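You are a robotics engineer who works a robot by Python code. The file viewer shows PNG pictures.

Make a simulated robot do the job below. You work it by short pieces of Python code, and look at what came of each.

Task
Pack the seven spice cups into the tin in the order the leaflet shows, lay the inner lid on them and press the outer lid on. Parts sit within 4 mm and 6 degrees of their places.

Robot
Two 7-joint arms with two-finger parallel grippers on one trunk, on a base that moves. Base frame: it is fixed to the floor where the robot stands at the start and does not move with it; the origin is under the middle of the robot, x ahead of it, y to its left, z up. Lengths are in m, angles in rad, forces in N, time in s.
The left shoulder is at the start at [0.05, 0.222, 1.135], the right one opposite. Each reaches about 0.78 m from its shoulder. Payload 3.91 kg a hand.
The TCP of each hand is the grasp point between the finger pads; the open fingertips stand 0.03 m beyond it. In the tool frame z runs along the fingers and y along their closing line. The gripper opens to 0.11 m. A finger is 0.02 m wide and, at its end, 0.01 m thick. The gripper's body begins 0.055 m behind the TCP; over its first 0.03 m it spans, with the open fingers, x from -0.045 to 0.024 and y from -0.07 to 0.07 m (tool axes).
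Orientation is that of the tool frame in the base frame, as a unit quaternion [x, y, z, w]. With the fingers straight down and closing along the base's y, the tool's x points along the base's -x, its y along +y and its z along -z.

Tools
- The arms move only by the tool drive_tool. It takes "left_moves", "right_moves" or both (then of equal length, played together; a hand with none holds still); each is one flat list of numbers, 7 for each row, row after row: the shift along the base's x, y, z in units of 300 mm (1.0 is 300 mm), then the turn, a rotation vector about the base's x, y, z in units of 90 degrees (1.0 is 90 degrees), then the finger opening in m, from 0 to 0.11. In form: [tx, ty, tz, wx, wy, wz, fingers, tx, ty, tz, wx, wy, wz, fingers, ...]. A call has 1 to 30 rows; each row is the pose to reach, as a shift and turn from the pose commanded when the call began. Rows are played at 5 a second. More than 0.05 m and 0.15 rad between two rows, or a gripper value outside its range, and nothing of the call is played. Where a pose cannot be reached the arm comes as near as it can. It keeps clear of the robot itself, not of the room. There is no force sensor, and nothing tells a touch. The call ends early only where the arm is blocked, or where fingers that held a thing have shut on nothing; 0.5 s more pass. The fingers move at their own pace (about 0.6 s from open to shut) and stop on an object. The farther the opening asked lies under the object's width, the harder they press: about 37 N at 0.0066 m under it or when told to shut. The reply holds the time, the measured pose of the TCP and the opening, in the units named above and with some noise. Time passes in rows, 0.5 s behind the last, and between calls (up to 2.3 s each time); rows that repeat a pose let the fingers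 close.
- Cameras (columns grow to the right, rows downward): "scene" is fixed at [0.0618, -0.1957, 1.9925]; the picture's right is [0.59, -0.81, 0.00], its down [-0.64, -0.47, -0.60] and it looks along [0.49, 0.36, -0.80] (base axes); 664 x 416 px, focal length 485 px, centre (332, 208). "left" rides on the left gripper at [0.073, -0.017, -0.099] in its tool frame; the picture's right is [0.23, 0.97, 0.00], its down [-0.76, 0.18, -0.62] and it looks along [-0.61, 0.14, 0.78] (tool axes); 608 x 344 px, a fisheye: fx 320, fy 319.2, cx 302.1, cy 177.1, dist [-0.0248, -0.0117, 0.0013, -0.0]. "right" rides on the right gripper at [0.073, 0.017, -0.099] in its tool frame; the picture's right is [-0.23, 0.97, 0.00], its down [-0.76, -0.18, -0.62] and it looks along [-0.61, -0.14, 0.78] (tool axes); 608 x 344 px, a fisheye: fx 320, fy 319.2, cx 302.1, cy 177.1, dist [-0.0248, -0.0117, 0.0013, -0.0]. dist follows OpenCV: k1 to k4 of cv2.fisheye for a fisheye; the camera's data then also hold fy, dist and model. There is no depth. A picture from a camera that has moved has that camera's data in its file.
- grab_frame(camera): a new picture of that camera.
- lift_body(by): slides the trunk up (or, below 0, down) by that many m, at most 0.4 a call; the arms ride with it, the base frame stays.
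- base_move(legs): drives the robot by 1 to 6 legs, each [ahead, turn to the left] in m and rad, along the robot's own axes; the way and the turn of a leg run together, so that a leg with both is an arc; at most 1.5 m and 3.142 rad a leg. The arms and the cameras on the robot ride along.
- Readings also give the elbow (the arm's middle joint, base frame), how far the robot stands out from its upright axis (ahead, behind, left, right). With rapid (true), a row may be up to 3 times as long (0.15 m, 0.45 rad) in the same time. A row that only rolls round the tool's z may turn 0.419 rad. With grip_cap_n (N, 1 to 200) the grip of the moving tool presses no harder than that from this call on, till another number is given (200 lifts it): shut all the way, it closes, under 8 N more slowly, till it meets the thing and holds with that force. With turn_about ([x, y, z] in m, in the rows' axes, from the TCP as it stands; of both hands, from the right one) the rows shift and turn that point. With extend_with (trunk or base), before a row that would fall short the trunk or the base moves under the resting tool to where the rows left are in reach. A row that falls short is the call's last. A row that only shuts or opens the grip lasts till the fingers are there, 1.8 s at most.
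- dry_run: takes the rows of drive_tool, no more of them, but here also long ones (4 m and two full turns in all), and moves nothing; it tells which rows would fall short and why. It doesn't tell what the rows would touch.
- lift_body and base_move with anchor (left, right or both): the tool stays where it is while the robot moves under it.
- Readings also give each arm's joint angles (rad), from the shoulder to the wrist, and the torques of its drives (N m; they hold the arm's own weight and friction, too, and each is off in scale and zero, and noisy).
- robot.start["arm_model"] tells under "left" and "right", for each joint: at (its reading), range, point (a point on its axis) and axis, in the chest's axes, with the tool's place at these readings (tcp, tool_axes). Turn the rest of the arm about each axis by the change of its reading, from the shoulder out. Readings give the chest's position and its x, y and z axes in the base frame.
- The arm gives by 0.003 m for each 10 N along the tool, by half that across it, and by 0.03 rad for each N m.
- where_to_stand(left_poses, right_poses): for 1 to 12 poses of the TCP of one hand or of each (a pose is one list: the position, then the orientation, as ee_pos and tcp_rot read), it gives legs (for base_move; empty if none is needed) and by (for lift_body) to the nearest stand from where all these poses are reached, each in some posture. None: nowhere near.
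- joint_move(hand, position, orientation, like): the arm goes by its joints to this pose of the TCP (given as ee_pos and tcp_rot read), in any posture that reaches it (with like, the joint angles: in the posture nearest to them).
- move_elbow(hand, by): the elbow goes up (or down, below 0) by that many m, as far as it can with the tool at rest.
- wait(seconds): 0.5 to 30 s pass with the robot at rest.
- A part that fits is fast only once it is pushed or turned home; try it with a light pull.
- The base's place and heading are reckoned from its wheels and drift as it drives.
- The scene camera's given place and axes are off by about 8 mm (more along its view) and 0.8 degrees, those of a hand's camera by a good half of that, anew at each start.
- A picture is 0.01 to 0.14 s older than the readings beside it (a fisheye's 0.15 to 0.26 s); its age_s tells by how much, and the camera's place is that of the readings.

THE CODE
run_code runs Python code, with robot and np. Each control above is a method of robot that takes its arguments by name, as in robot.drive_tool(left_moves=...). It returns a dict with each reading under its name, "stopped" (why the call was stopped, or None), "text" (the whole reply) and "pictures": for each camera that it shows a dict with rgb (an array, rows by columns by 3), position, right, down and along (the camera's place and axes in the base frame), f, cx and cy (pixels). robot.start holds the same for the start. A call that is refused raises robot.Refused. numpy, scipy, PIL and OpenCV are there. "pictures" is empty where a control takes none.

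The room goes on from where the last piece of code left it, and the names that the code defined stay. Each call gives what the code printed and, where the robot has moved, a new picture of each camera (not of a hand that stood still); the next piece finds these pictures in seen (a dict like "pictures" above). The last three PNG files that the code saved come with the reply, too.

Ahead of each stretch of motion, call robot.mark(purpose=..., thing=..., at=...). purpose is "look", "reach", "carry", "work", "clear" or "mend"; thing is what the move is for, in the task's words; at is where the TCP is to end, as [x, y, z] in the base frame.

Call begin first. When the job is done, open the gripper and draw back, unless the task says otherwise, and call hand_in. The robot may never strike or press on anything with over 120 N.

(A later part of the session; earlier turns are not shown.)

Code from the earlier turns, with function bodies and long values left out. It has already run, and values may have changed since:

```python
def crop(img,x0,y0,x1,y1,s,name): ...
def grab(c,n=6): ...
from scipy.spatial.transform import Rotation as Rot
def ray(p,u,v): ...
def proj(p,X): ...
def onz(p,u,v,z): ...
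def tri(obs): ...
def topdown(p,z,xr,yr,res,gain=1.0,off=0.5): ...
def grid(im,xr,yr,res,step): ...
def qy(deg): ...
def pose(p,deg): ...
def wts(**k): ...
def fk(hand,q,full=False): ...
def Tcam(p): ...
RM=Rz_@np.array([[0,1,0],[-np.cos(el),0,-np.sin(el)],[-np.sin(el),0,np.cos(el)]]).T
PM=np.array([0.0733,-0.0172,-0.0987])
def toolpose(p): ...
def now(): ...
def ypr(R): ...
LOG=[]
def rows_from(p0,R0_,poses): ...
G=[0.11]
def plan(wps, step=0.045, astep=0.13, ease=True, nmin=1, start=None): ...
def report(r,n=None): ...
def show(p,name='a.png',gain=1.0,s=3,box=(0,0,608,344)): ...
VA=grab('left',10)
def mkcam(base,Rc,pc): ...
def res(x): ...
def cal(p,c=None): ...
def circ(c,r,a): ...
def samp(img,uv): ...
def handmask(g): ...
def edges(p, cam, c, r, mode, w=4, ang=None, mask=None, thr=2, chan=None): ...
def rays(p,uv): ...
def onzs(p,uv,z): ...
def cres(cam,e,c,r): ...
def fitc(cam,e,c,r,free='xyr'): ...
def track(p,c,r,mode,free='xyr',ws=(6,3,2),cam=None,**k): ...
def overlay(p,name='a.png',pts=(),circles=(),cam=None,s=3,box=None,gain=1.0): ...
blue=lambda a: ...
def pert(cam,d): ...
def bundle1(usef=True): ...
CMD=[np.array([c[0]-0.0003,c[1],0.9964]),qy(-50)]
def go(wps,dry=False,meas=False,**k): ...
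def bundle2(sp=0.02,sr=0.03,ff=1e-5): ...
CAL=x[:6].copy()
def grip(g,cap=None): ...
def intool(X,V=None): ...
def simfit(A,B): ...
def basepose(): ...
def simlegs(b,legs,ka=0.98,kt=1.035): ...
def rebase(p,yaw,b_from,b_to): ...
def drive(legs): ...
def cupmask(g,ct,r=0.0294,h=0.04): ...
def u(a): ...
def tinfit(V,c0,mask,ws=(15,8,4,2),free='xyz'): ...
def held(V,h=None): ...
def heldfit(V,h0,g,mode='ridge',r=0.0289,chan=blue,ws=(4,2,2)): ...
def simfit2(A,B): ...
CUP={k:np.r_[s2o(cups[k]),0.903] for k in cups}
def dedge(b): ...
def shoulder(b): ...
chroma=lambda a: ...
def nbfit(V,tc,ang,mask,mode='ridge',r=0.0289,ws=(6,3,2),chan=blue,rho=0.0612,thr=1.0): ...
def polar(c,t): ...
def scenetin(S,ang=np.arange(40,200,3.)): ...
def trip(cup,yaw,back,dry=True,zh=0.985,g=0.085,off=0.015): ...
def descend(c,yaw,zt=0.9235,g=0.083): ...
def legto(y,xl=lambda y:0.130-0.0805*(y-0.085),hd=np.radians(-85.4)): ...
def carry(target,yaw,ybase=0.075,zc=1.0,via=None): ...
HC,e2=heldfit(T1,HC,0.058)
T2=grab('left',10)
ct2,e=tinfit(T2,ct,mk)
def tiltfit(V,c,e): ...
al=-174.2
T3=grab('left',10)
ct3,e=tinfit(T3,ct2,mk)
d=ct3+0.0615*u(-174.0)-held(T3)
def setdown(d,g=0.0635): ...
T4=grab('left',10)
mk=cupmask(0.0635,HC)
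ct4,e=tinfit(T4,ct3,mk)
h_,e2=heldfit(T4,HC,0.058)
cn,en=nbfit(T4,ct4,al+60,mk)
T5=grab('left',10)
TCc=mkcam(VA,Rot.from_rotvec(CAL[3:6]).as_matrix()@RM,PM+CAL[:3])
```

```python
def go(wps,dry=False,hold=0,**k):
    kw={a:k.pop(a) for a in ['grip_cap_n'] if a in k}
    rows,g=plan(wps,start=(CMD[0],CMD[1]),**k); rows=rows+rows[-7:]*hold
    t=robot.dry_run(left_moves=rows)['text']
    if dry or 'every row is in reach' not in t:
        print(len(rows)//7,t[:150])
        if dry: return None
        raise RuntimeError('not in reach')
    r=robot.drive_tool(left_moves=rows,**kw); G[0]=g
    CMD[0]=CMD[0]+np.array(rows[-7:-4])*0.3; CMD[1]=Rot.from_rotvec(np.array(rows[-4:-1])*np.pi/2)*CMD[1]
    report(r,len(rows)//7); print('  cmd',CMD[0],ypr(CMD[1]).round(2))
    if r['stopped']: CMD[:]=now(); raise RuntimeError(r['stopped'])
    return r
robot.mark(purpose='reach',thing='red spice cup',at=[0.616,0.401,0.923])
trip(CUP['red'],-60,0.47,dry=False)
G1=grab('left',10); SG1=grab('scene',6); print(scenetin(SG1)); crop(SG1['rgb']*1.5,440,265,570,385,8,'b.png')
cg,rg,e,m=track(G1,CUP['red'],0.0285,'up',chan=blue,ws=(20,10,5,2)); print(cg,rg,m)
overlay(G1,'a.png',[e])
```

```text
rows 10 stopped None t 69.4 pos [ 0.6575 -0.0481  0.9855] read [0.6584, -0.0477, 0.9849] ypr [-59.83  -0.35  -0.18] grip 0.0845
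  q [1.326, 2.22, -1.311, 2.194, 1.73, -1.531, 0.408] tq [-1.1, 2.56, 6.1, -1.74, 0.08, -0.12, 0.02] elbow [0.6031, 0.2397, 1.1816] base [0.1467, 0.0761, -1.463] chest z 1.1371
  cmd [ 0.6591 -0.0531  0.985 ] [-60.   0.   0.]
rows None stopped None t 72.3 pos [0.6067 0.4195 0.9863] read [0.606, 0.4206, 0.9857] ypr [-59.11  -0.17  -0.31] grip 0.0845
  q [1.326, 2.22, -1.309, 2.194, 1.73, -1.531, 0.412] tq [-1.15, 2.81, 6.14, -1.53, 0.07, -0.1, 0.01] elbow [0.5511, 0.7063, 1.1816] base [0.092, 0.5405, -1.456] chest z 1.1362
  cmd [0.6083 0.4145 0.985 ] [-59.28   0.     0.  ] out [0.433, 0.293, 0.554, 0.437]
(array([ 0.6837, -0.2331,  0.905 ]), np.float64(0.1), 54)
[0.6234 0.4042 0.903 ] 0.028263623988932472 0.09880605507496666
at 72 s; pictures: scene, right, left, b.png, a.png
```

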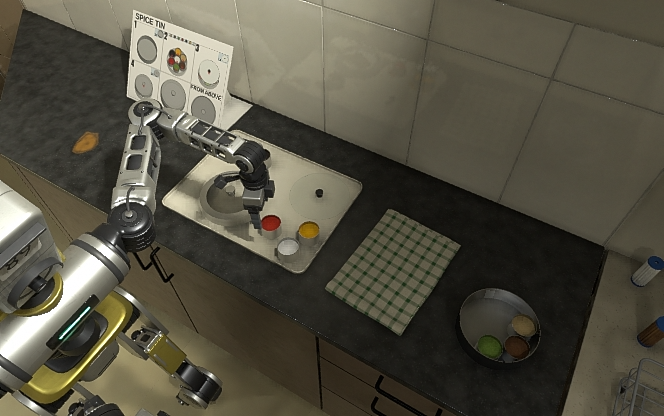

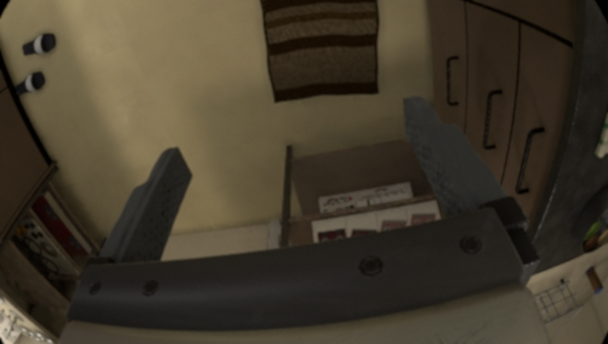

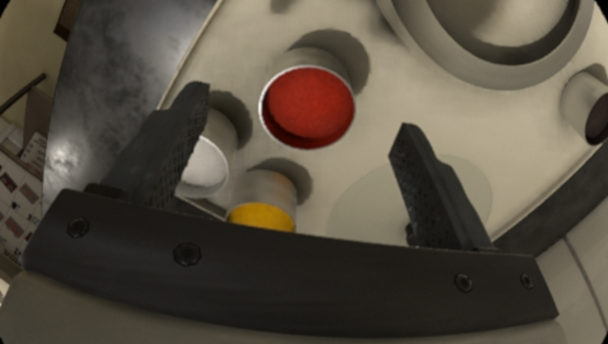

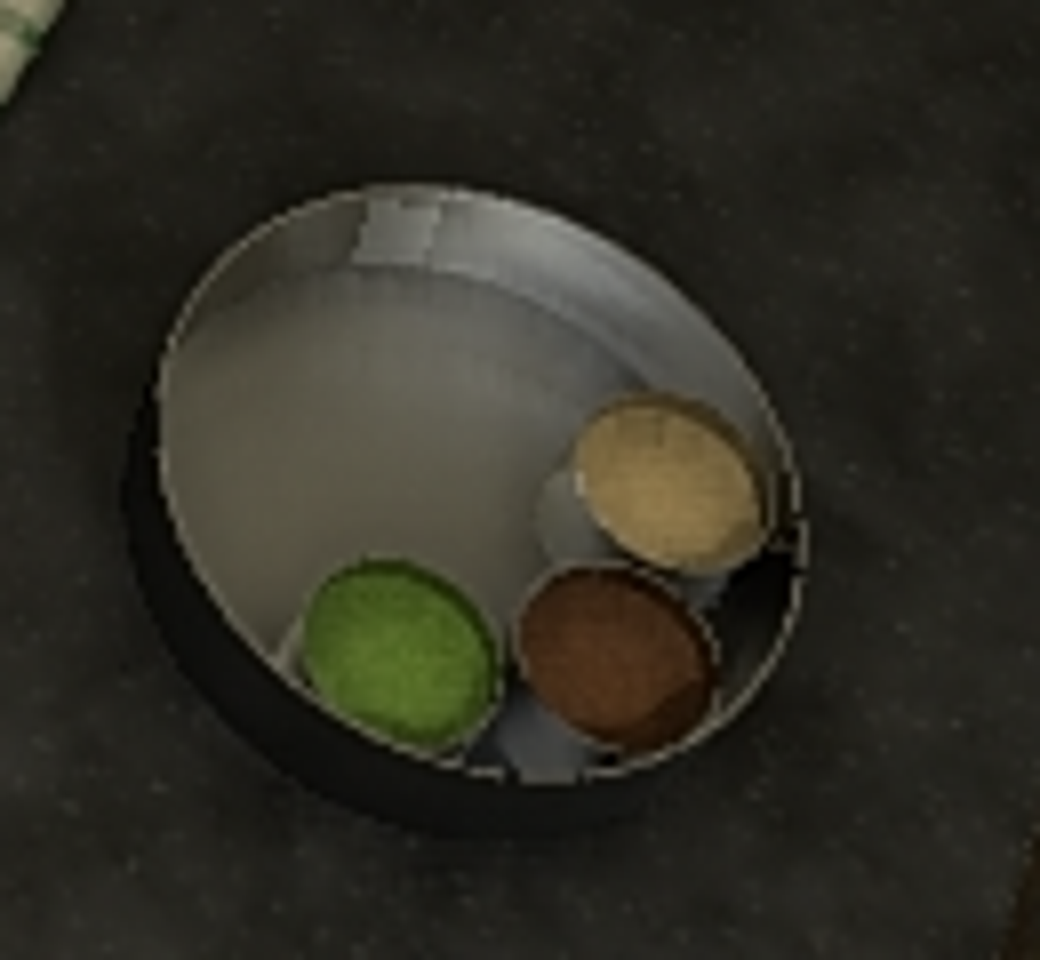

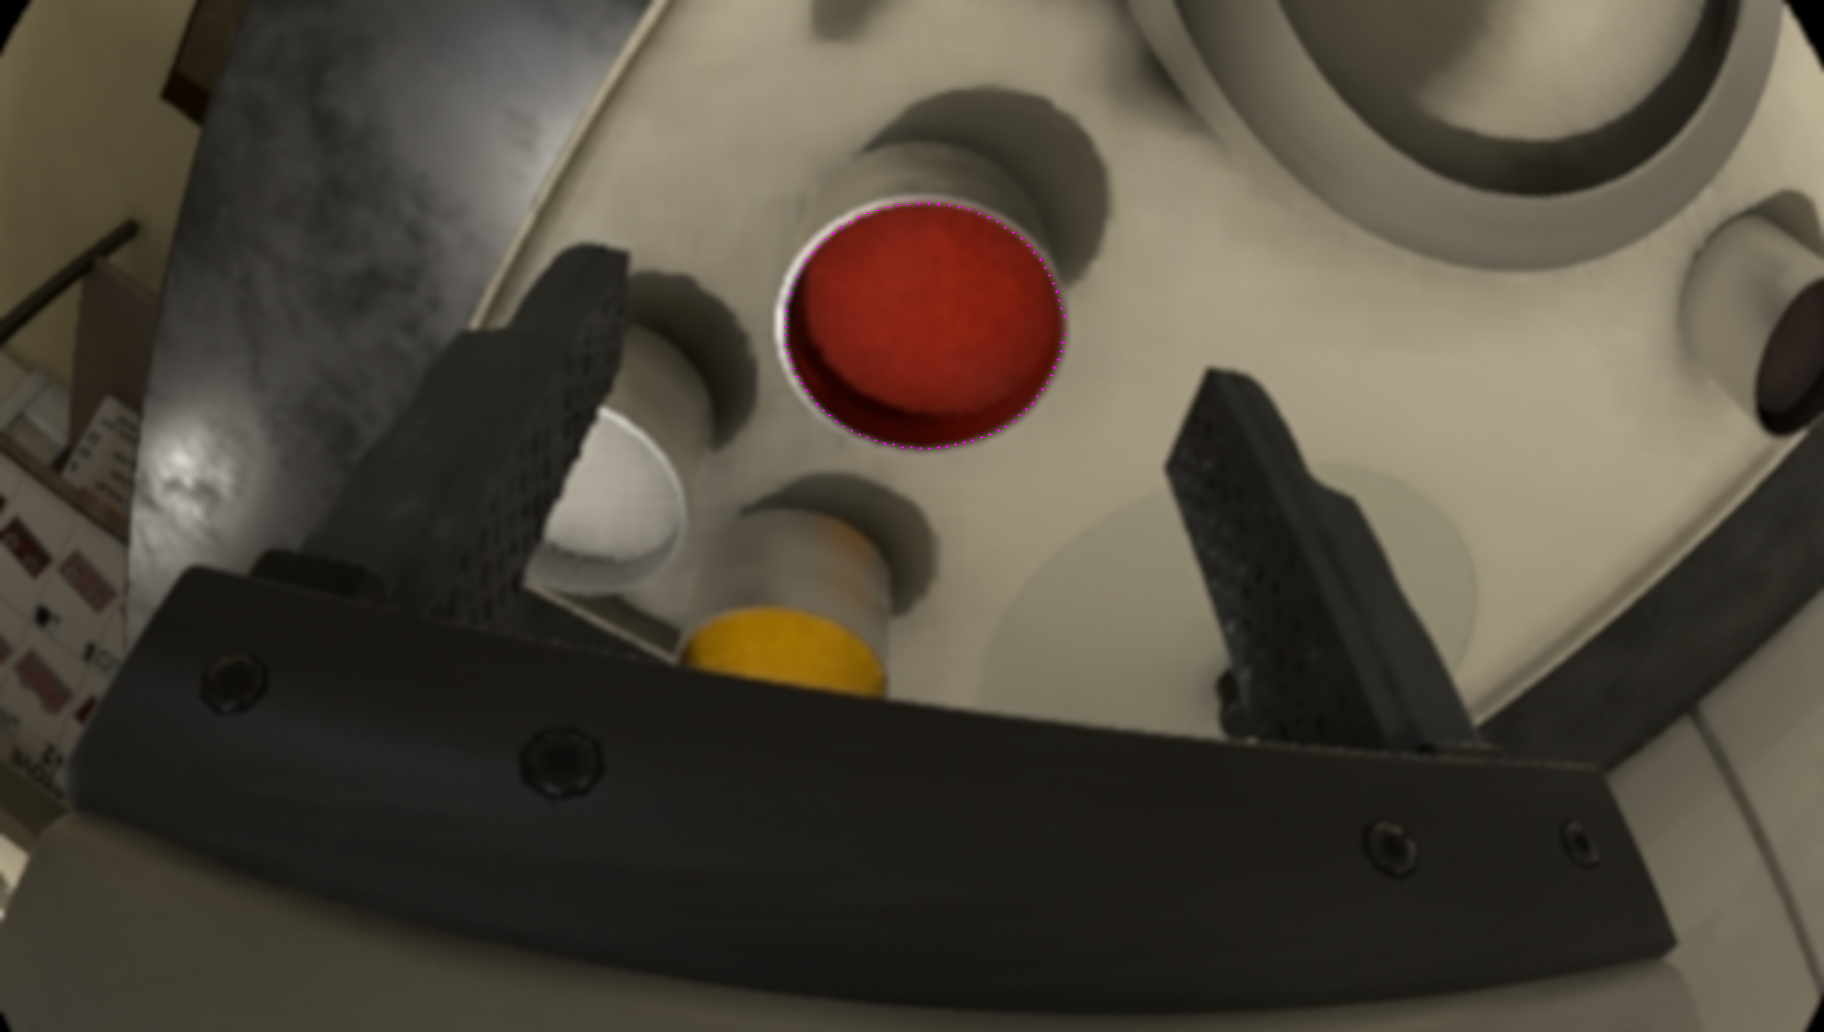

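```python
G2=descend(cg,-63)
c2,r2,e,m=track(G2,cg,0.0288,'up',chan=blue,ws=(20,10,5,3,2)); print(intool(c2),r2,m)
h_,e2=heldfit(G2,intool(c2),0.08)
overlay(G2,'b.png',[e2],gain=1.1,s=2)
assert abs(h_[0])<0.003 and abs(h_[1])<0.004 and 0.017<h_[2]<0.023
r=grip(0,20); assert 0.055<r['left_grip_width']<0.061
def legto(y,turn=0.0):
    b0=basepose(); return [[float(-(y-b0[1])/abs(np.sin(b0[2]))),TURN[0]]]
TURN=[-0.01]
TIN=np.array([0.716,-0.235,0.9105]); al=126.3
robot.mark(purpose='carry',thing='red spice cup',at=[0.68,-0.186,0.923])
T1=carry(TIN+0.053*u(al-9),al+167.5-360,ybase=0.085)
HC,e2=heldfit(T1,h_*[1,0,1],0.058); mk=cupmask(0.058,HC)
ct,e=tinfit(T1,TIN,mk,ws=(25,12,5,2)); print(polar(held(T1),ct))
cn,en=nbfit(T1,ct,al+60,mk); cn2,en2=nbfit(T1,ct,al+120,mk)
overlay(T1,'a.png',[e,e2,en,en2],gain=1.5)
```

```text
rows 4 stopped None t 73.5 pos [0.6228 0.4089 0.9219] read [0.6234, 0.4078, 0.9223] ypr [-62.68  -0.06  -0.22] grip 0.0845
  q [1.274, 2.131, -1.501, 2.119, 1.614, -1.33, 0.346] tq [0.02, 2.95, 6.04, -0.91, -0.04, 0.1, 0.0] elbow [0.5661, 0.6845, 1.1815] base [0.092, 0.541, -1.456] chest z 1.1373
  cmd [0.6245 0.4008 0.9235] [-63.   0.   0.]
[0.0011 0.0006 0.0189] 0.02860621961862136 0.20002478627304798
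held [0.0017 0.0004 0.0173] 0.3 110
rows 1 stopped None t 74.9 pos [0.6231 0.4074 0.9227] read [0.6239, 0.4087, 0.923] ypr [-62.76  -0.11  -0.29] grip 0.0581
  q [1.274, 2.129, -1.501, 2.117, 1.614, -1.33, 0.346] tq [0.04, 3.8, 6.26, -0.87, -0.01, -0.03, -0.02] elbow [0.566, 0.6783, 1.1796] base [0.092, 0.541, -1.456] chest z 1.1373
[[0.4590212158883427, -0.01]] [ 0.1422  0.0847 -1.4664]
rows 6 stopped None t 76.6 pos [0.6437 0.2791 1.0011] read [0.6434, 0.2787, 1.0002] ypr [-65.36  -0.12  -0.43] grip 0.0581
  q [1.248, 1.677, -1.101, 1.754, 1.637, -1.705, 0.403] tq [5.59, 4.81, 6.84, -0.41, 0.11, 0.08, 0.03] elbow [0.6201, 0.5642, 1.1498] base [0.092, 0.541, -1.456] chest z 1.1368
  cmd [0.6443 0.2741 1.    ] [-65.61   0.     0.  ]
rows None stopped None t 79.6 pos [ 0.6954 -0.1823  0.9992] read [0.6967, -0.1824, 1.0002] ypr [-65.82  -0.08  -0.41] grip 0.0581
  q [1.248, 1.679, -1.105, 1.754, 1.637, -1.702, 0.401] tq [5.23, 3.96, 7.04, -0.79, 0.02, -0.1, 0.01] elbow [0.6711, 0.1045, 1.1489] base [0.149, 0.0859, -1.46] chest z 1.1365
  cmd [ 0.6959 -0.1873  1.    ] [-66.07   0.     0.  ] out [0.433, 0.293, 0.575, 0.437]
held [-0.0002  0.0002  0.019 ] 0.2 93
tin [ 0.7147 -0.2317  0.911 ] 0.094 0.1 128
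(0.0528, 111.2, 0.0692)
  nb (0.0616, -173.8, -0.0078) 0.1 87
  nb (0.0637, -114.6, -0.0078) 0.1 46
at 80 s; pictures: scene, right, left, b.png, a.png
```

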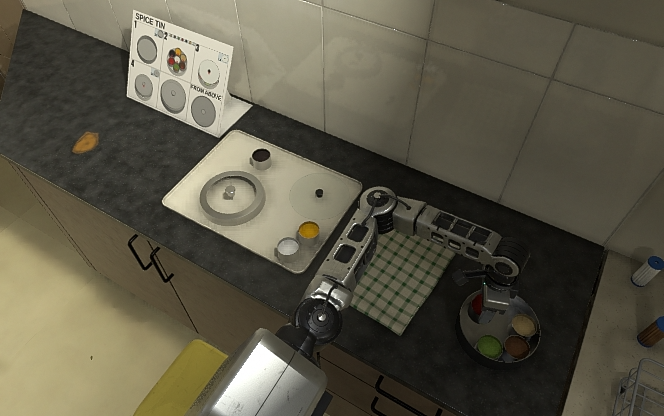

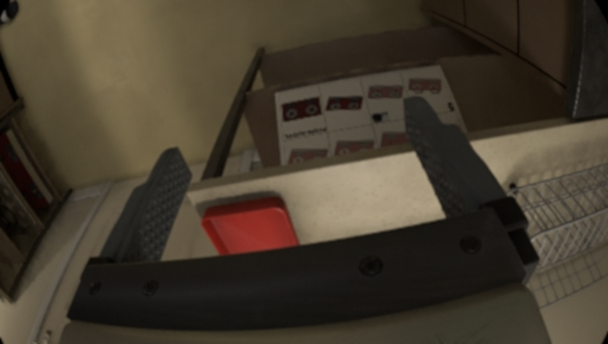

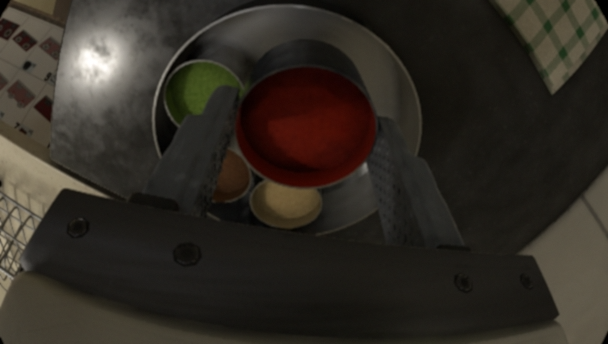

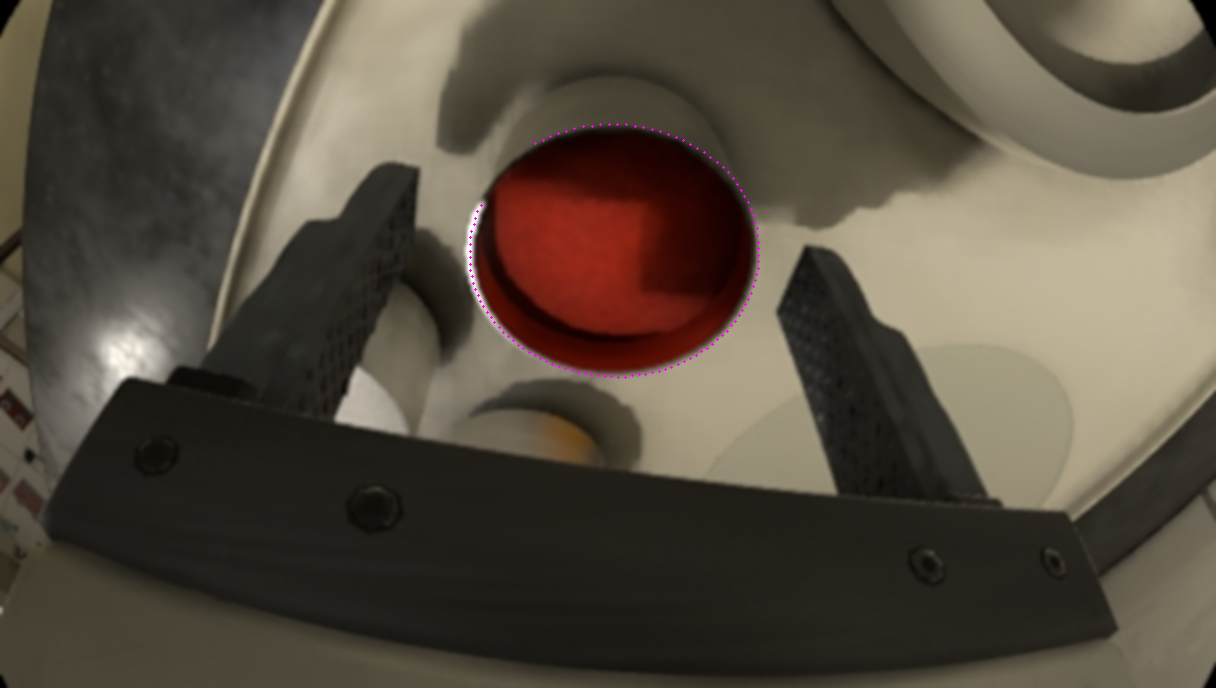

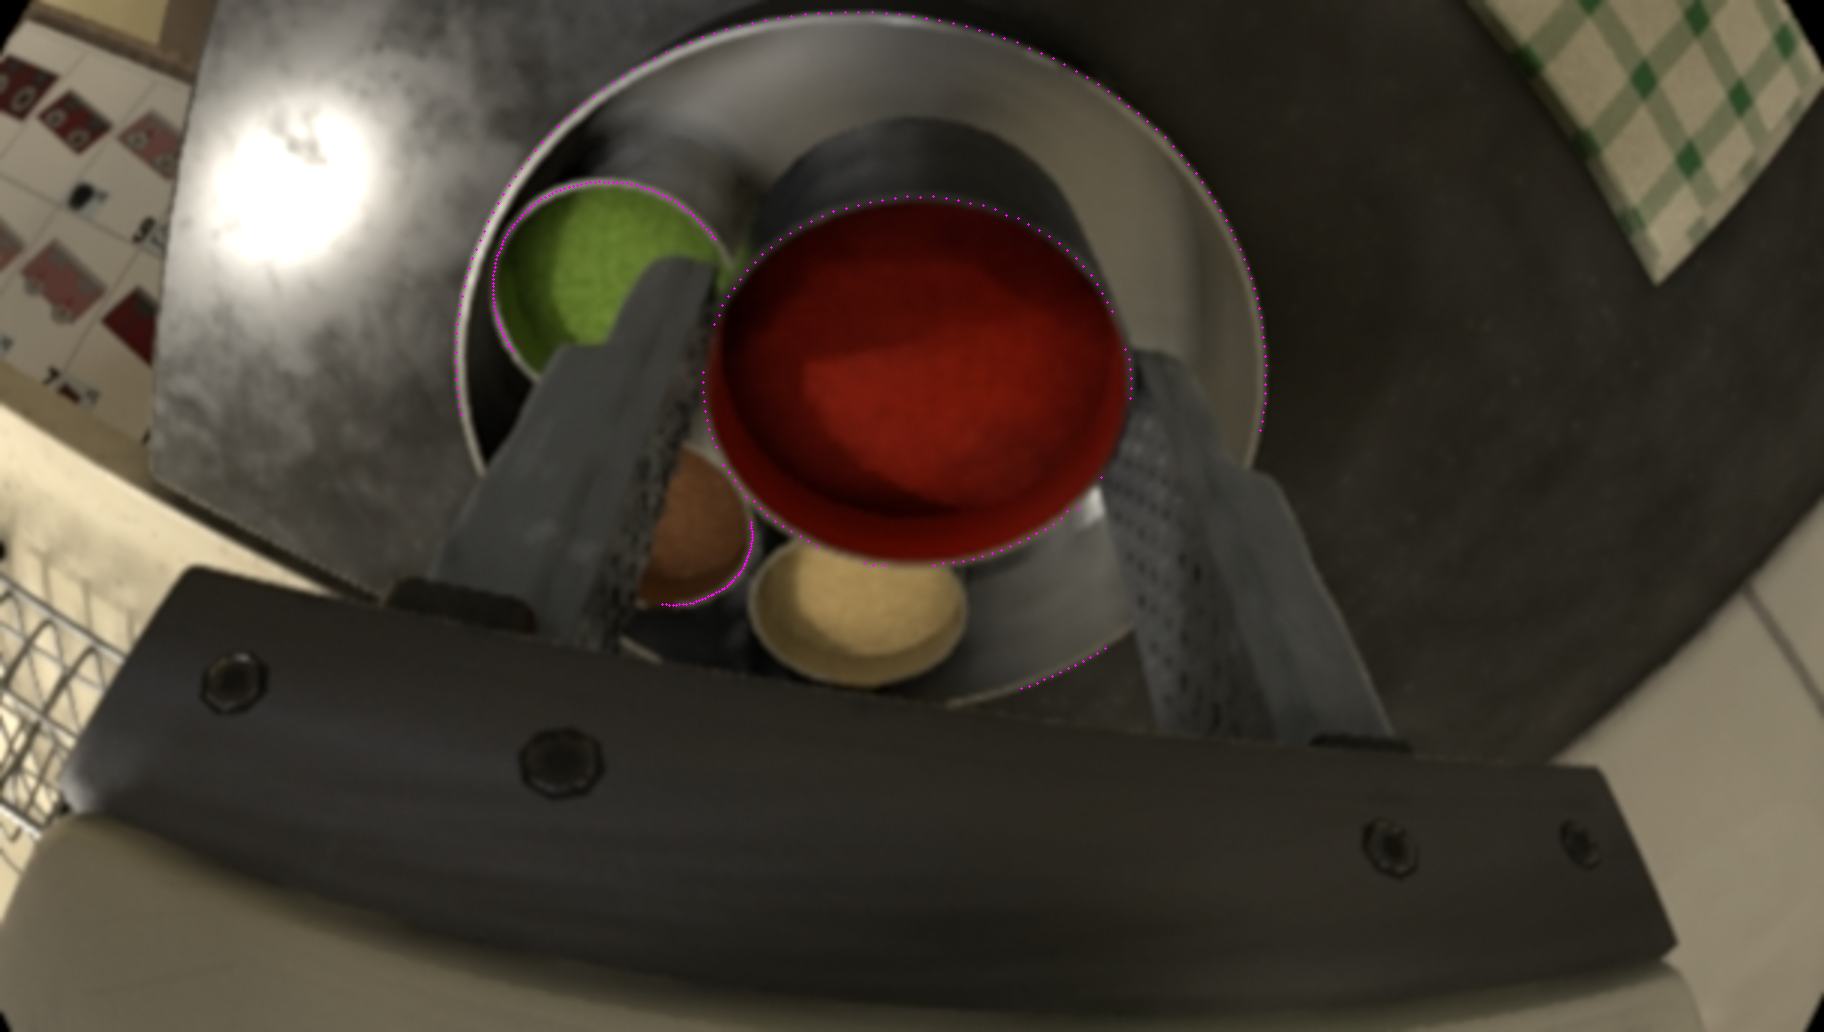

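```python
cn3,en3=nbfit(T1,ct,al+180,mk)
al=126.0; yw=al+167.5-360
def stage1(V,ct,rho,ang,yw,z=0.947):
    d=ct+rho*u(ang)-held(V); t=CMD[0]+d
    go([([t[0],t[1],0.978],yw,0),([t[0],t[1],z],yw,0)],step=0.025,hold=1)
    V=grab('left',10); c_,e=tinfit(V,ct,mk); print('HELD',polar(held(V),c_)); return V,c_,e
def stage2(V,ct,rho,ang,yw,dz=-0.003):
    d=ct+rho*u(ang)+[0,0,dz]-held(V); print(d); assert np.linalg.norm(d[:2])<0.016
    go([(CMD[0]+d*[0.8,0.8,0.5],yw,0),(CMD[0]+d,yw,0)],nmin=3,hold=1)
    V=grab('left',10); c_,e=tinfit(V,ct,mk); print('HELD',polar(held(V),c_)); return V,c_,e
T2,ct2,e=stage1(T1,ct,0.054,al-8,yw); cn,en=nbfit(T2,ct2,al+60,mk)
assert len(e)>70 and abs((polar(cn,ct2)[1]-60-al+180)%360-180)<1.5
T3,ct3,e=stage2(T2,ct2,0.0607,al-0.5,yw); cn,en=nbfit(T3,ct3,al+60,mk); h_,e2=heldfit(T3,HC,0.058)
overlay(T3,'a.png',[e,en,e2],gain=1.8)
```

```text
nb (0.0604, -54.8, -0.0078) 0.29 92
rows 5 stopped None t 80.7 pos [ 0.6915 -0.1841  0.9468] read [0.6906, -0.184, 0.9463] ypr [-66.4   -0.16  -0.39] grip 0.0581
  q [1.159, 1.691, -1.201, 1.789, 1.614, -1.517, 0.412] tq [5.06, 5.79, 7.19, -0.67, 0.07, -0.02, -0.04] elbow [0.6737, 0.0999, 1.1516] base [0.149, 0.0855, -1.46] chest z 1.1365
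  cmd [ 0.6896 -0.1888  0.947 ] [-66.5   0.    0. ]
tin [ 0.7171 -0.2312  0.9093] 0.094 0.1 110
HELD (0.0533, 118.4, 0.0186)
  nb (0.0618, -173.7, -0.0078) 0.11 74
[-0.0099  0.0025 -0.0216]
rows 4 stopped None t 81.9 pos [ 0.6794 -0.1832  0.9241] read [0.6802, -0.1818, 0.9244] ypr [-66.32  -0.03  -0.45] grip 0.0581
  q [1.122, 1.698, -1.241, 1.833, 1.599, -1.44, 0.449] tq [5.4, 6.28, 6.96, -0.78, 0.12, -0.03, -0.06] elbow [0.6712, 0.1069, 1.1515] base [0.149, 0.0855, -1.46] chest z 1.1365
  cmd [ 0.6798 -0.1864  0.9254] [-66.5   0.    0. ]
tin [ 0.7155 -0.2332  0.9104] 0.094 0.1 84
HELD (0.0614, 125.8, -0.0052)
  nb (0.0619, -173.5, -0.0078) 0.08 40
held [-0.0004  0.0002  0.0192] 0.2 106
at 82 s; pictures: scene, left, a.png
```

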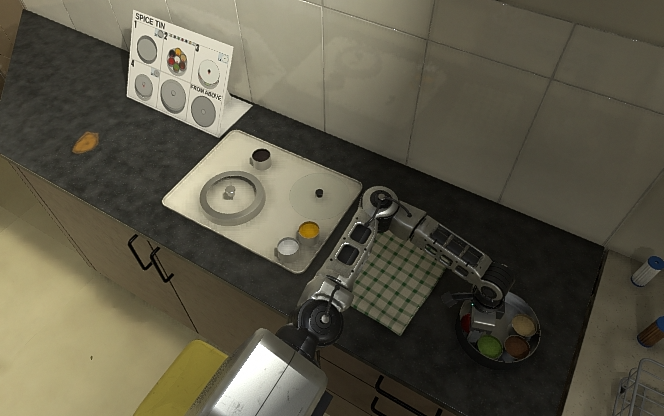

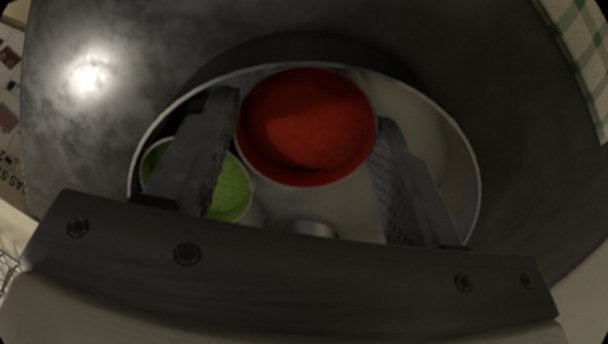

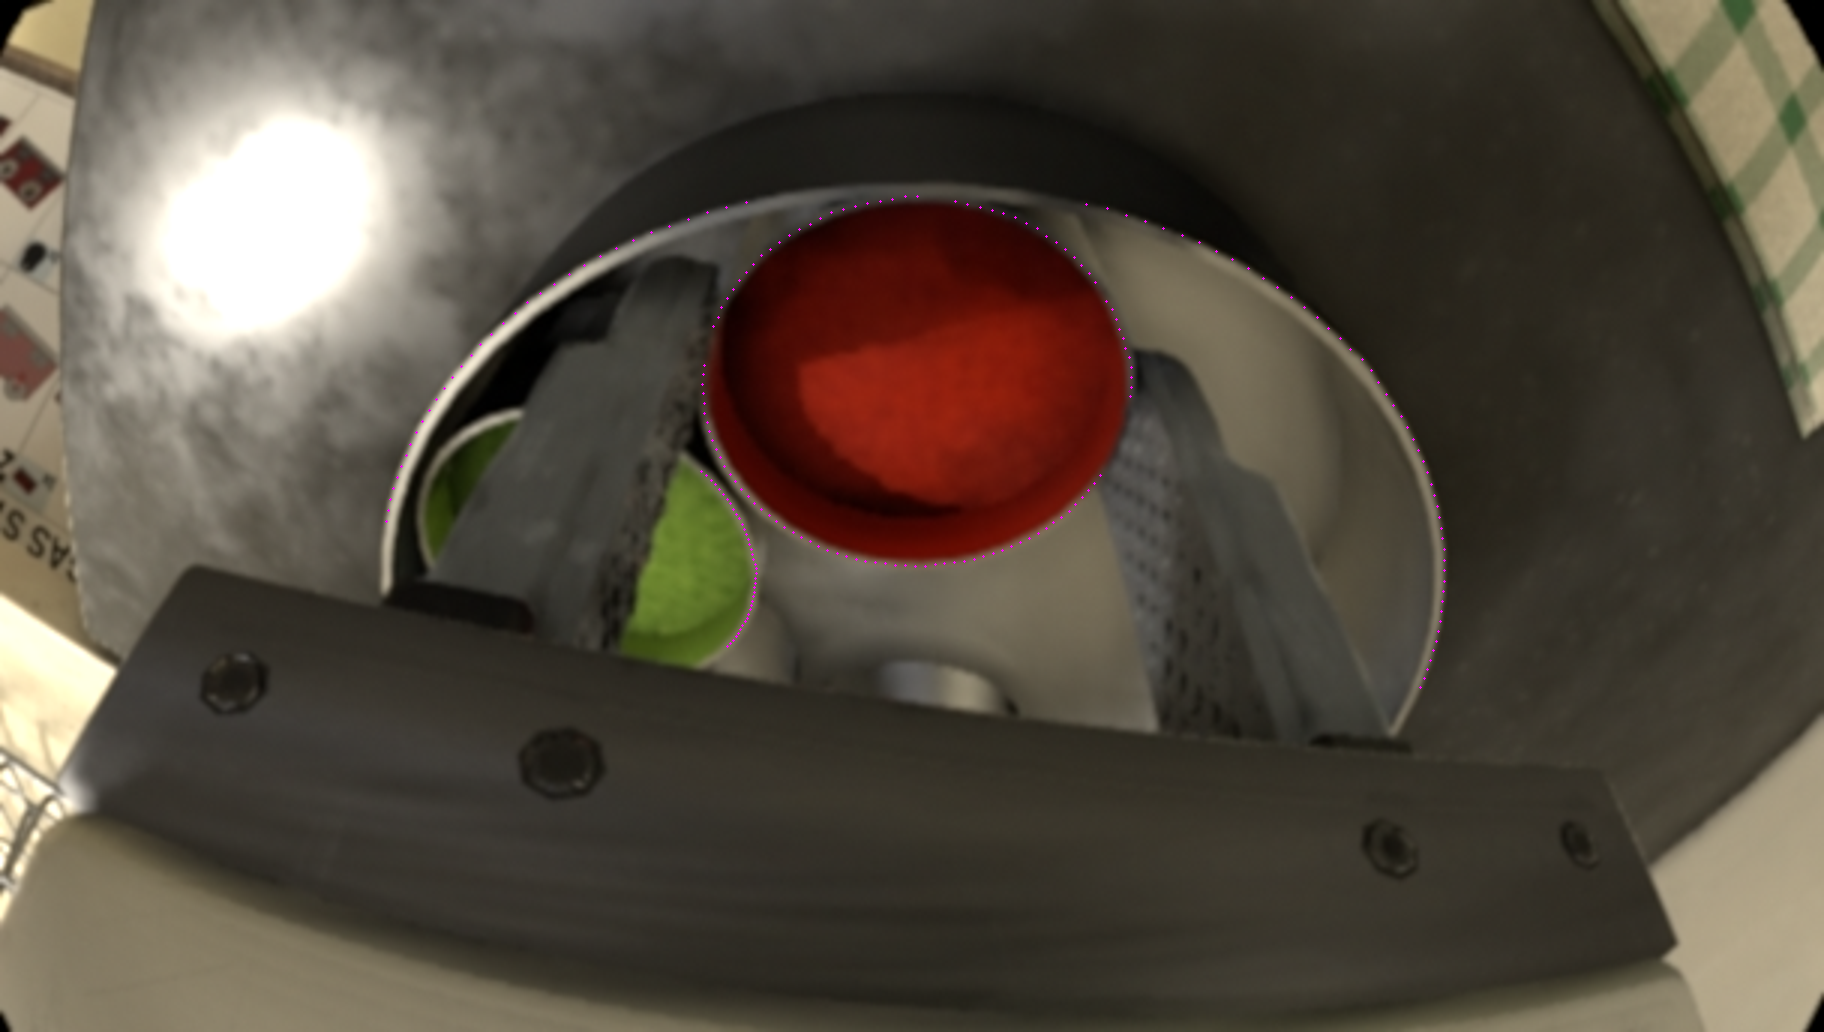

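```python
d=ct3+0.0617*u(126.1)-held(T3); d[2]=-0.0023; print(d)
def setdown(d,g=0.0635):
    d=np.array(d,float); rows=list(d/0.3)+[0,0,0,0]+list(d/0.3)+[0,0,0,g]
    if abs(d[2])>0.003: rows=list(d/0.3*[1,1,0.6])+[0,0,0,0]+rows
    r=robot.drive_tool(left_moves=[float(a) for a in rows]); G[0]=g; CMD[0]=CMD[0]+d; report(r,len(rows)//7); return r
setdown(d)
T4=grab('left',10); mk=cupmask(0.0635,HC); ct4,e=tinfit(T4,ct3,mk); h_,e2=heldfit(T4,HC,0.058); print(polar(held(T4,h_),ct4)); cn,en=nbfit(T4,ct4,al+60,mk)
overlay(T4,'a.png',[e,en,e2],gain=1.8,s=2)
CUP['black']=np.array([0.809,0.597,0.903])
for back in (0.35,0.4,0.45,0.5,0.6,0.7): trip(CUP['black'],-110,back)
```

```text
[-0.0004  0.     -0.0023]
rows 2 stopped None t 83.2 pos [ 0.6805 -0.1822  0.922 ] read [0.6807, -0.1817, 0.9216] ypr [-66.23  -0.26  -0.43] grip 0.0632
  q [1.117, 1.696, -1.246, 1.831, 1.597, -1.429, 0.447] tq [4.97, 5.9, 6.71, -0.61, 0.08, -0.01, 0.0] elbow [0.6711, 0.1035, 1.1505] base [0.149, 0.0855, -1.46] chest z 1.1365
tin [ 0.7166 -0.2321  0.9107] 0.094 0.1 74
held [-0.0001  0.      0.0195] 0.11 110
(0.0615, 126.0, -0.0082)
  nb (0.0619, -173.3, -0.0078) 0.09 41
0.35: 20 every row is in reach
0.4: 19 every row is in reach
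0.45: 18 every row is in reach
0.5: 16 every row is in reach
0.6: 14 every row is in reach
0.7: 12 every row is in reach
at 83 s; pictures: scene, left, a.png
```

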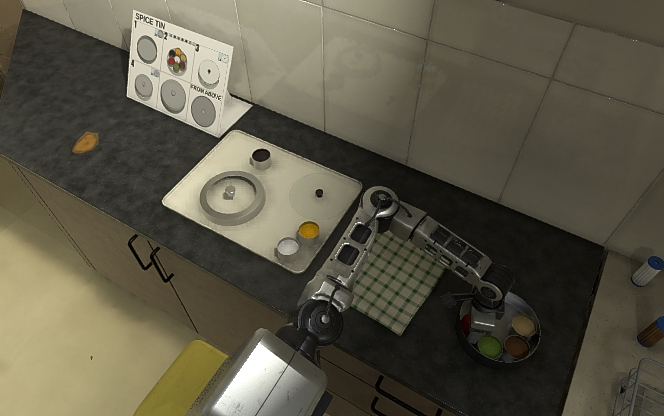

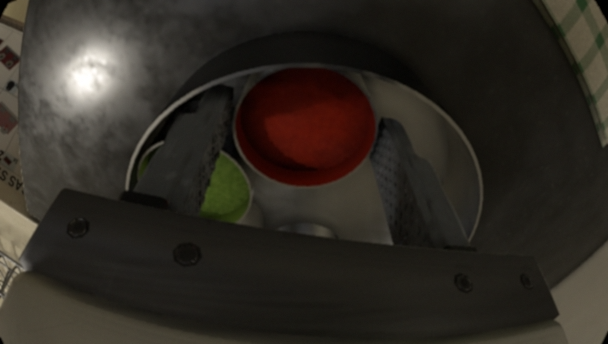

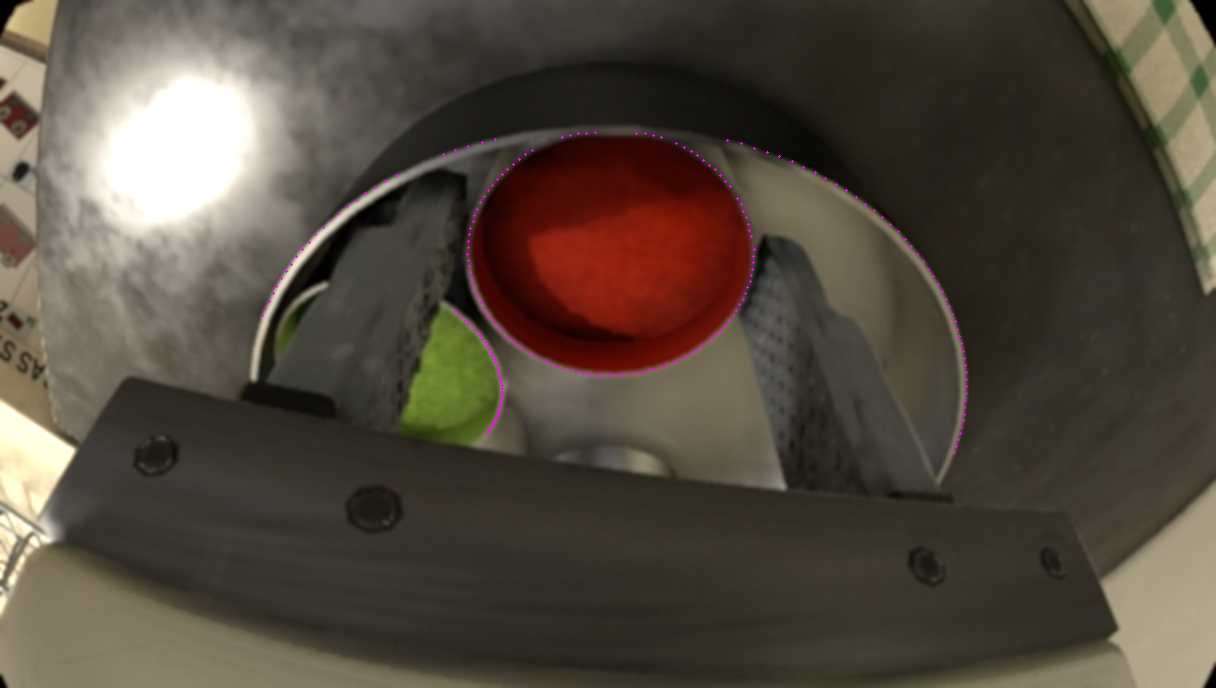

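```python
robot.mark(purpose='reach',thing='black spice cup',at=[0.809,0.597,0.923])
trip(CUP['black'],-110,0.62,dry=False)
G1=grab('left',10); SG1=grab('scene',6); print(scenetin(SG1)); crop(SG1['rgb']*1.5,440,265,570,385,6,'b.png')
cg,rg,e,m=track(G1,CUP['black'],0.0285,'up',chan=blue,ws=(20,10,5,2)); print(cg,rg,m)
overlay(G1,'a.png',[e])
```

```text
rows 12 stopped None t 86.1 pos [ 0.8833 -0.0001  0.9856] read [0.8831, -0.0005, 0.9863] ypr [-109.93   -0.41   -0.62] grip 0.0845
  q [1.204, 1.93, -1.285, 1.141, 1.721, -1.578, -1.227] tq [0.33, 6.29, 6.3, -0.99, 0.0, 0.07, 0.03] elbow [0.6512, 0.1677, 1.1719] base [0.149, 0.0855, -1.46] chest z 1.1382
  cmd [ 0.8827 -0.0051  0.985 ] [-110.    0.    0.]
rows None stopped None t 89.6 pos [0.8135 0.6135 0.9859] read [0.8129, 0.6134, 0.9867] ypr [-109.35   -0.26   -0.54] grip 0.0845
  q [1.204, 1.932, -1.285, 1.147, 1.719, -1.576, -1.222] tq [0.11, 6.01, 6.35, -1.4, -0.02, -0.06, -0.01] elbow [0.5784, 0.7813, 1.1724] base [0.0822, 0.6936, -1.457] chest z 1.1373
  cmd [0.8129 0.6085 0.985 ] [-109.42    0.      0.  ] out [0.433, 0.293, 0.781, 0.437]
(array([ 0.6835, -0.233 ,  0.905 ]), np.float64(0.1), 54)
[0.8039 0.6048 0.903 ] 0.027925905073077795 0.09651221136830285
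at 90 s; pictures: scene, right, left, b.png, a.png
```

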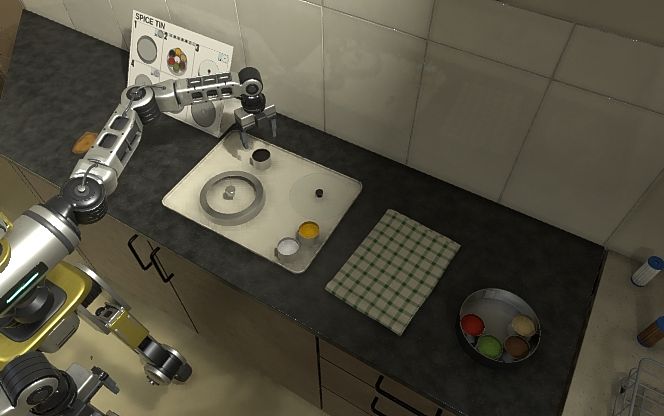

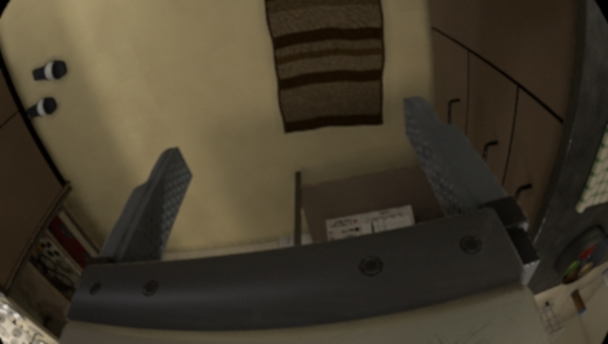

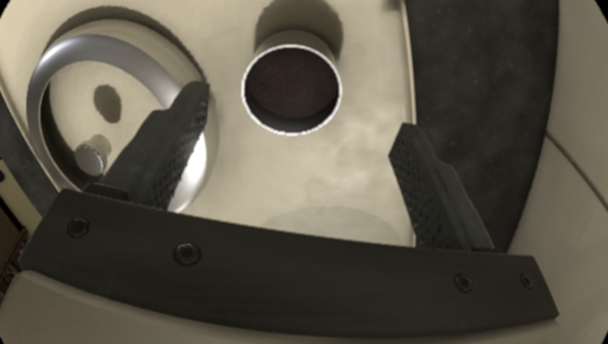

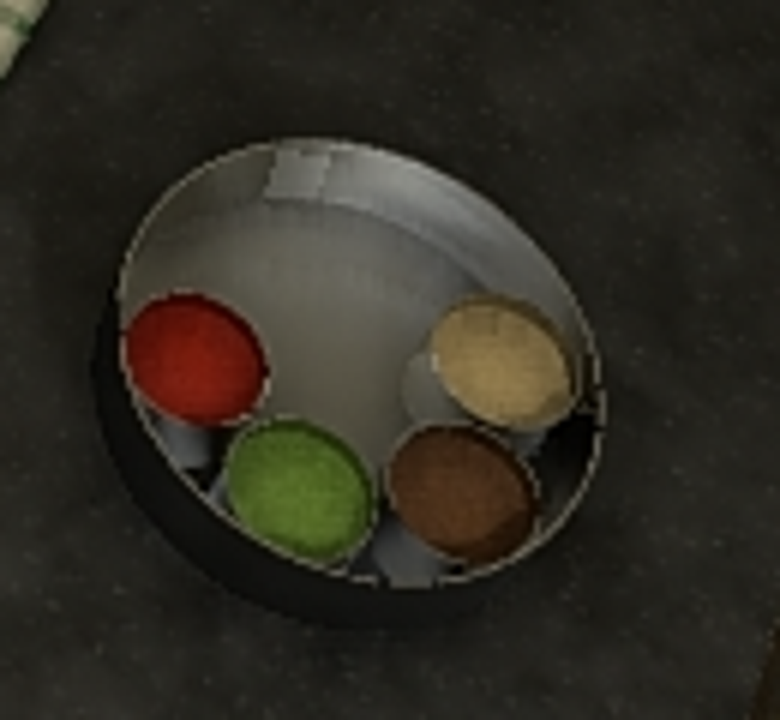

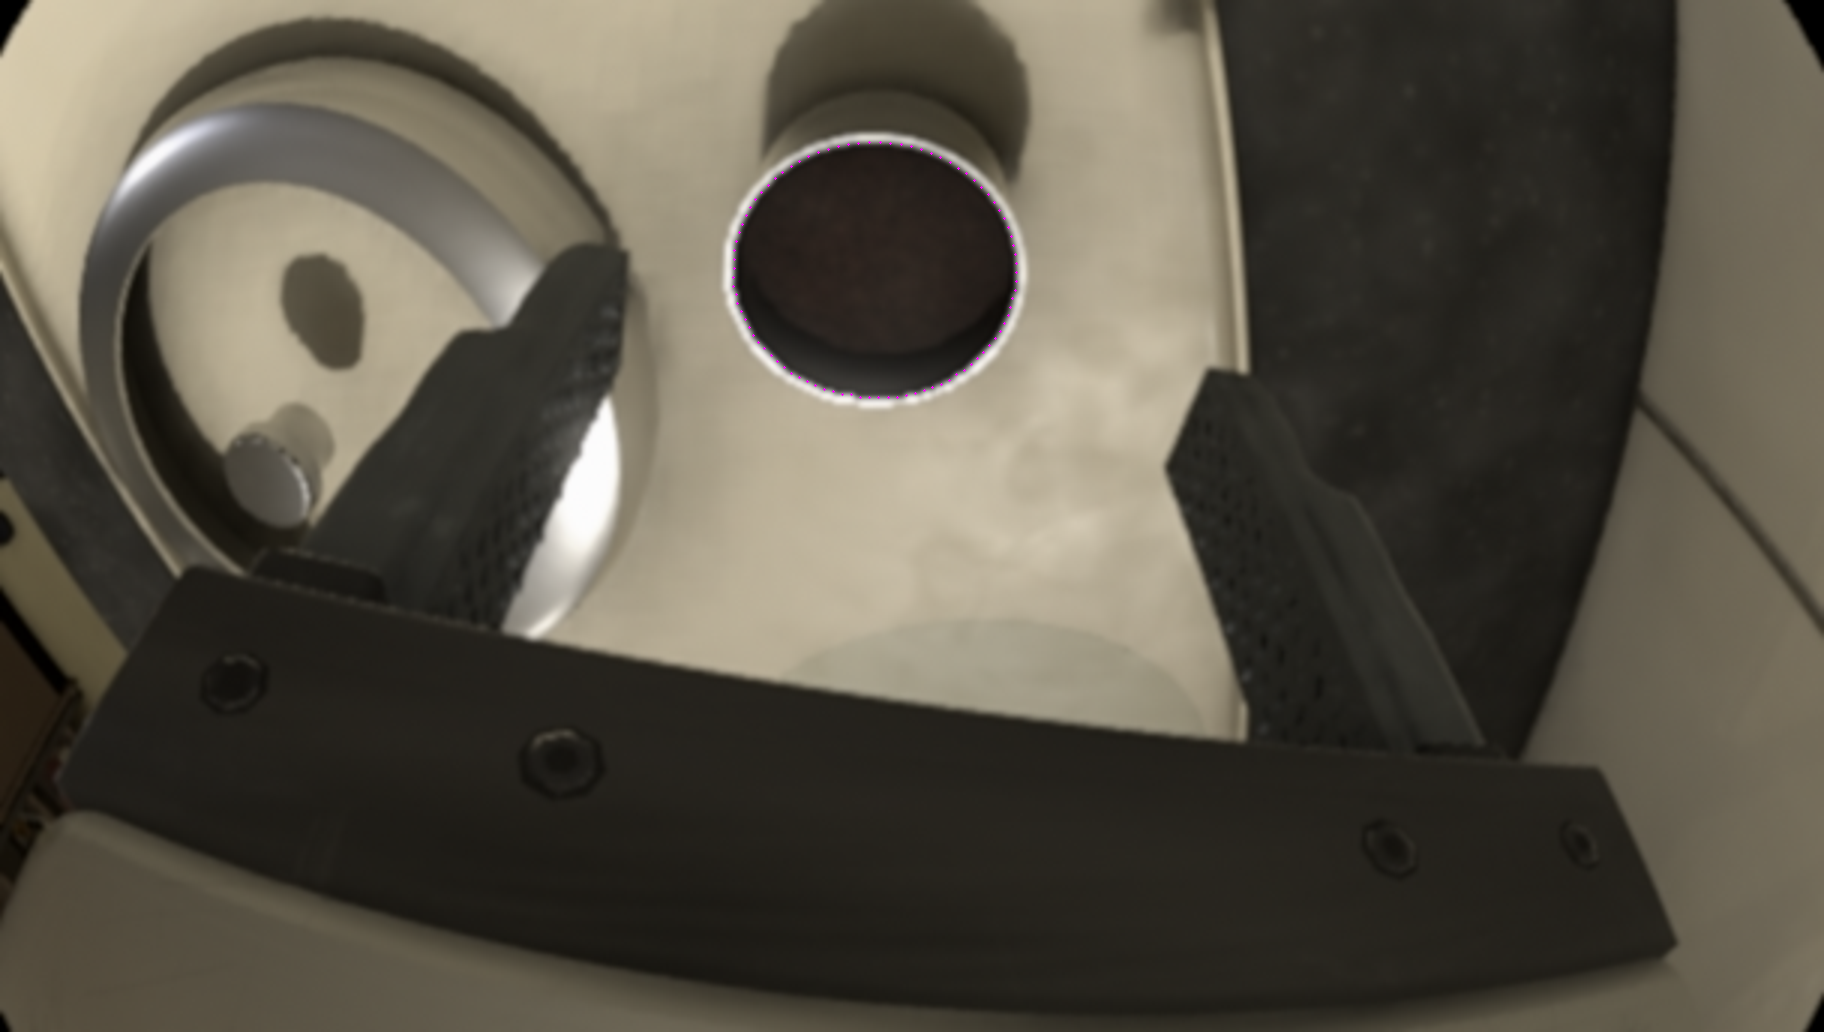

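```python
LIDV=G1
G2=descend(cg,-114)
c2,r2,e,m=track(G2,cg,0.0288,'up',chan=blue,ws=(20,10,5,3,2)); print(intool(c2),r2,m)
h_,e2=heldfit(G2,intool(c2),0.08)
overlay(G2,'b.png',[e2],gain=1.1,s=2)
assert abs(h_[0])<0.003 and abs(h_[1])<0.004 and 0.0165<h_[2]<0.023
r=grip(0,20); assert 0.055<r['left_grip_width']<0.061
TIN=np.array([0.720,-0.230,0.9105]); al=66.3
robot.mark(purpose='carry',thing='black spice cup',at=[0.745,-0.174,0.923])
T1=carry(TIN+0.053*u(al-9),al+167.5-360,ybase=0.085)
HC,e2=heldfit(T1,h_*[1,0,1],0.058); mk=cupmask(0.058,HC)
ct,e=tinfit(T1,TIN,mk,ws=(25,12,5,2)); print(polar(held(T1),ct))
N=[nbfit(T1,ct,al+60*i,mk) for i in (1,2,3,4)]
overlay(T1,'a.png',[e,e2]+[n[1] for n in N],gain=1.5)
```

```text
rows 4 stopped None t 91.4 pos [0.8037 0.6048 0.9236] read [0.8038, 0.6055, 0.9249] ypr [-113.78   -0.12   -0.56] grip 0.0845
  q [1.218, 1.92, -1.497, 1.213, 1.784, -1.379, -1.255] tq [0.53, 5.5, 6.37, -1.89, 0.01, -0.09, -0.05] elbow [0.5832, 0.7782, 1.1664] base [0.0822, 0.6941, -1.457] chest z 1.1372
  cmd [0.8035 0.6013 0.9235] [-114.    0.    0.]
[0.0008 0.0008 0.0206] 0.02847087487900833 0.36974637394690124
held [-0.0001  0.0011  0.0208] 0.1 96
rows 1 stopped None t 93.1 pos [0.8038 0.6048 0.9236] read [0.8038, 0.6055, 0.9249] ypr [-113.77   -0.1    -0.57] grip 0.0579
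  q [1.216, 1.92, -1.497, 1.211, 1.784, -1.379, -1.255] tq [0.72, 5.71, 5.93, -1.8, 0.05, -0.1, -0.02] elbow [0.5832, 0.7782, 1.1664] base [0.0822, 0.6941, -1.457] chest z 1.1372
[[0.6130651939954551, -0.01]] [ 0.1487  0.0847 -1.4674]
rows 8 stopped None t 95.2 pos [0.6843 0.4343 0.9998] read [0.6846, 0.4346, 1.0014] ypr [-125.82   -0.5    -0.45] grip 0.0575
  q [1.164, 1.656, -1.026, 1.529, 1.611, -1.71, -0.853] tq [5.16, 6.28, 6.76, -0.77, 0.12, 0.07, -0.05] elbow [0.6024, 0.7085, 1.1501] base [0.0822, 0.6941, -1.457] chest z 1.1372
  cmd [0.6849 0.4303 1.    ] [-125.61    0.      0.  ]
rows None stopped None t 98.8 pos [ 0.764  -0.1526  0.9997] read [0.7647, -0.1523, 1.0003] ypr [-124.9    -0.52   -0.43] grip 0.0575
  q [1.164, 1.656, -1.028, 1.525, 1.611, -1.71, -0.857] tq [5.42, 5.53, 6.97, -0.7, 0.03, -0.12, -0.02] elbow [0.6776, 0.1199, 1.1479] base [0.157, 0.0959, -1.441] chest z 1.1358
  cmd [ 0.7646 -0.1565  1.    ] [-124.69    0.      0.  ] out [0.433, 0.293, 0.631, 0.437]
held [0.0006 0.0001 0.0202] 0.11 109
tin [ 0.7203 -0.2225  0.9111] 0.094 0.08 52
(0.0829, 58.1, 0.0684)
  nb (0.0623, 126.6, -0.0078) 0.06 12
  nb (0.0627, -173.6, -0.0078) 0.1 58
  nb (0.0642, -114.3, -0.0078) 0.1 73
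  nb (0.0608, -54.3, -0.0078) 0.19 90
at 99 s; pictures: scene, right, left, b.png, a.png
```

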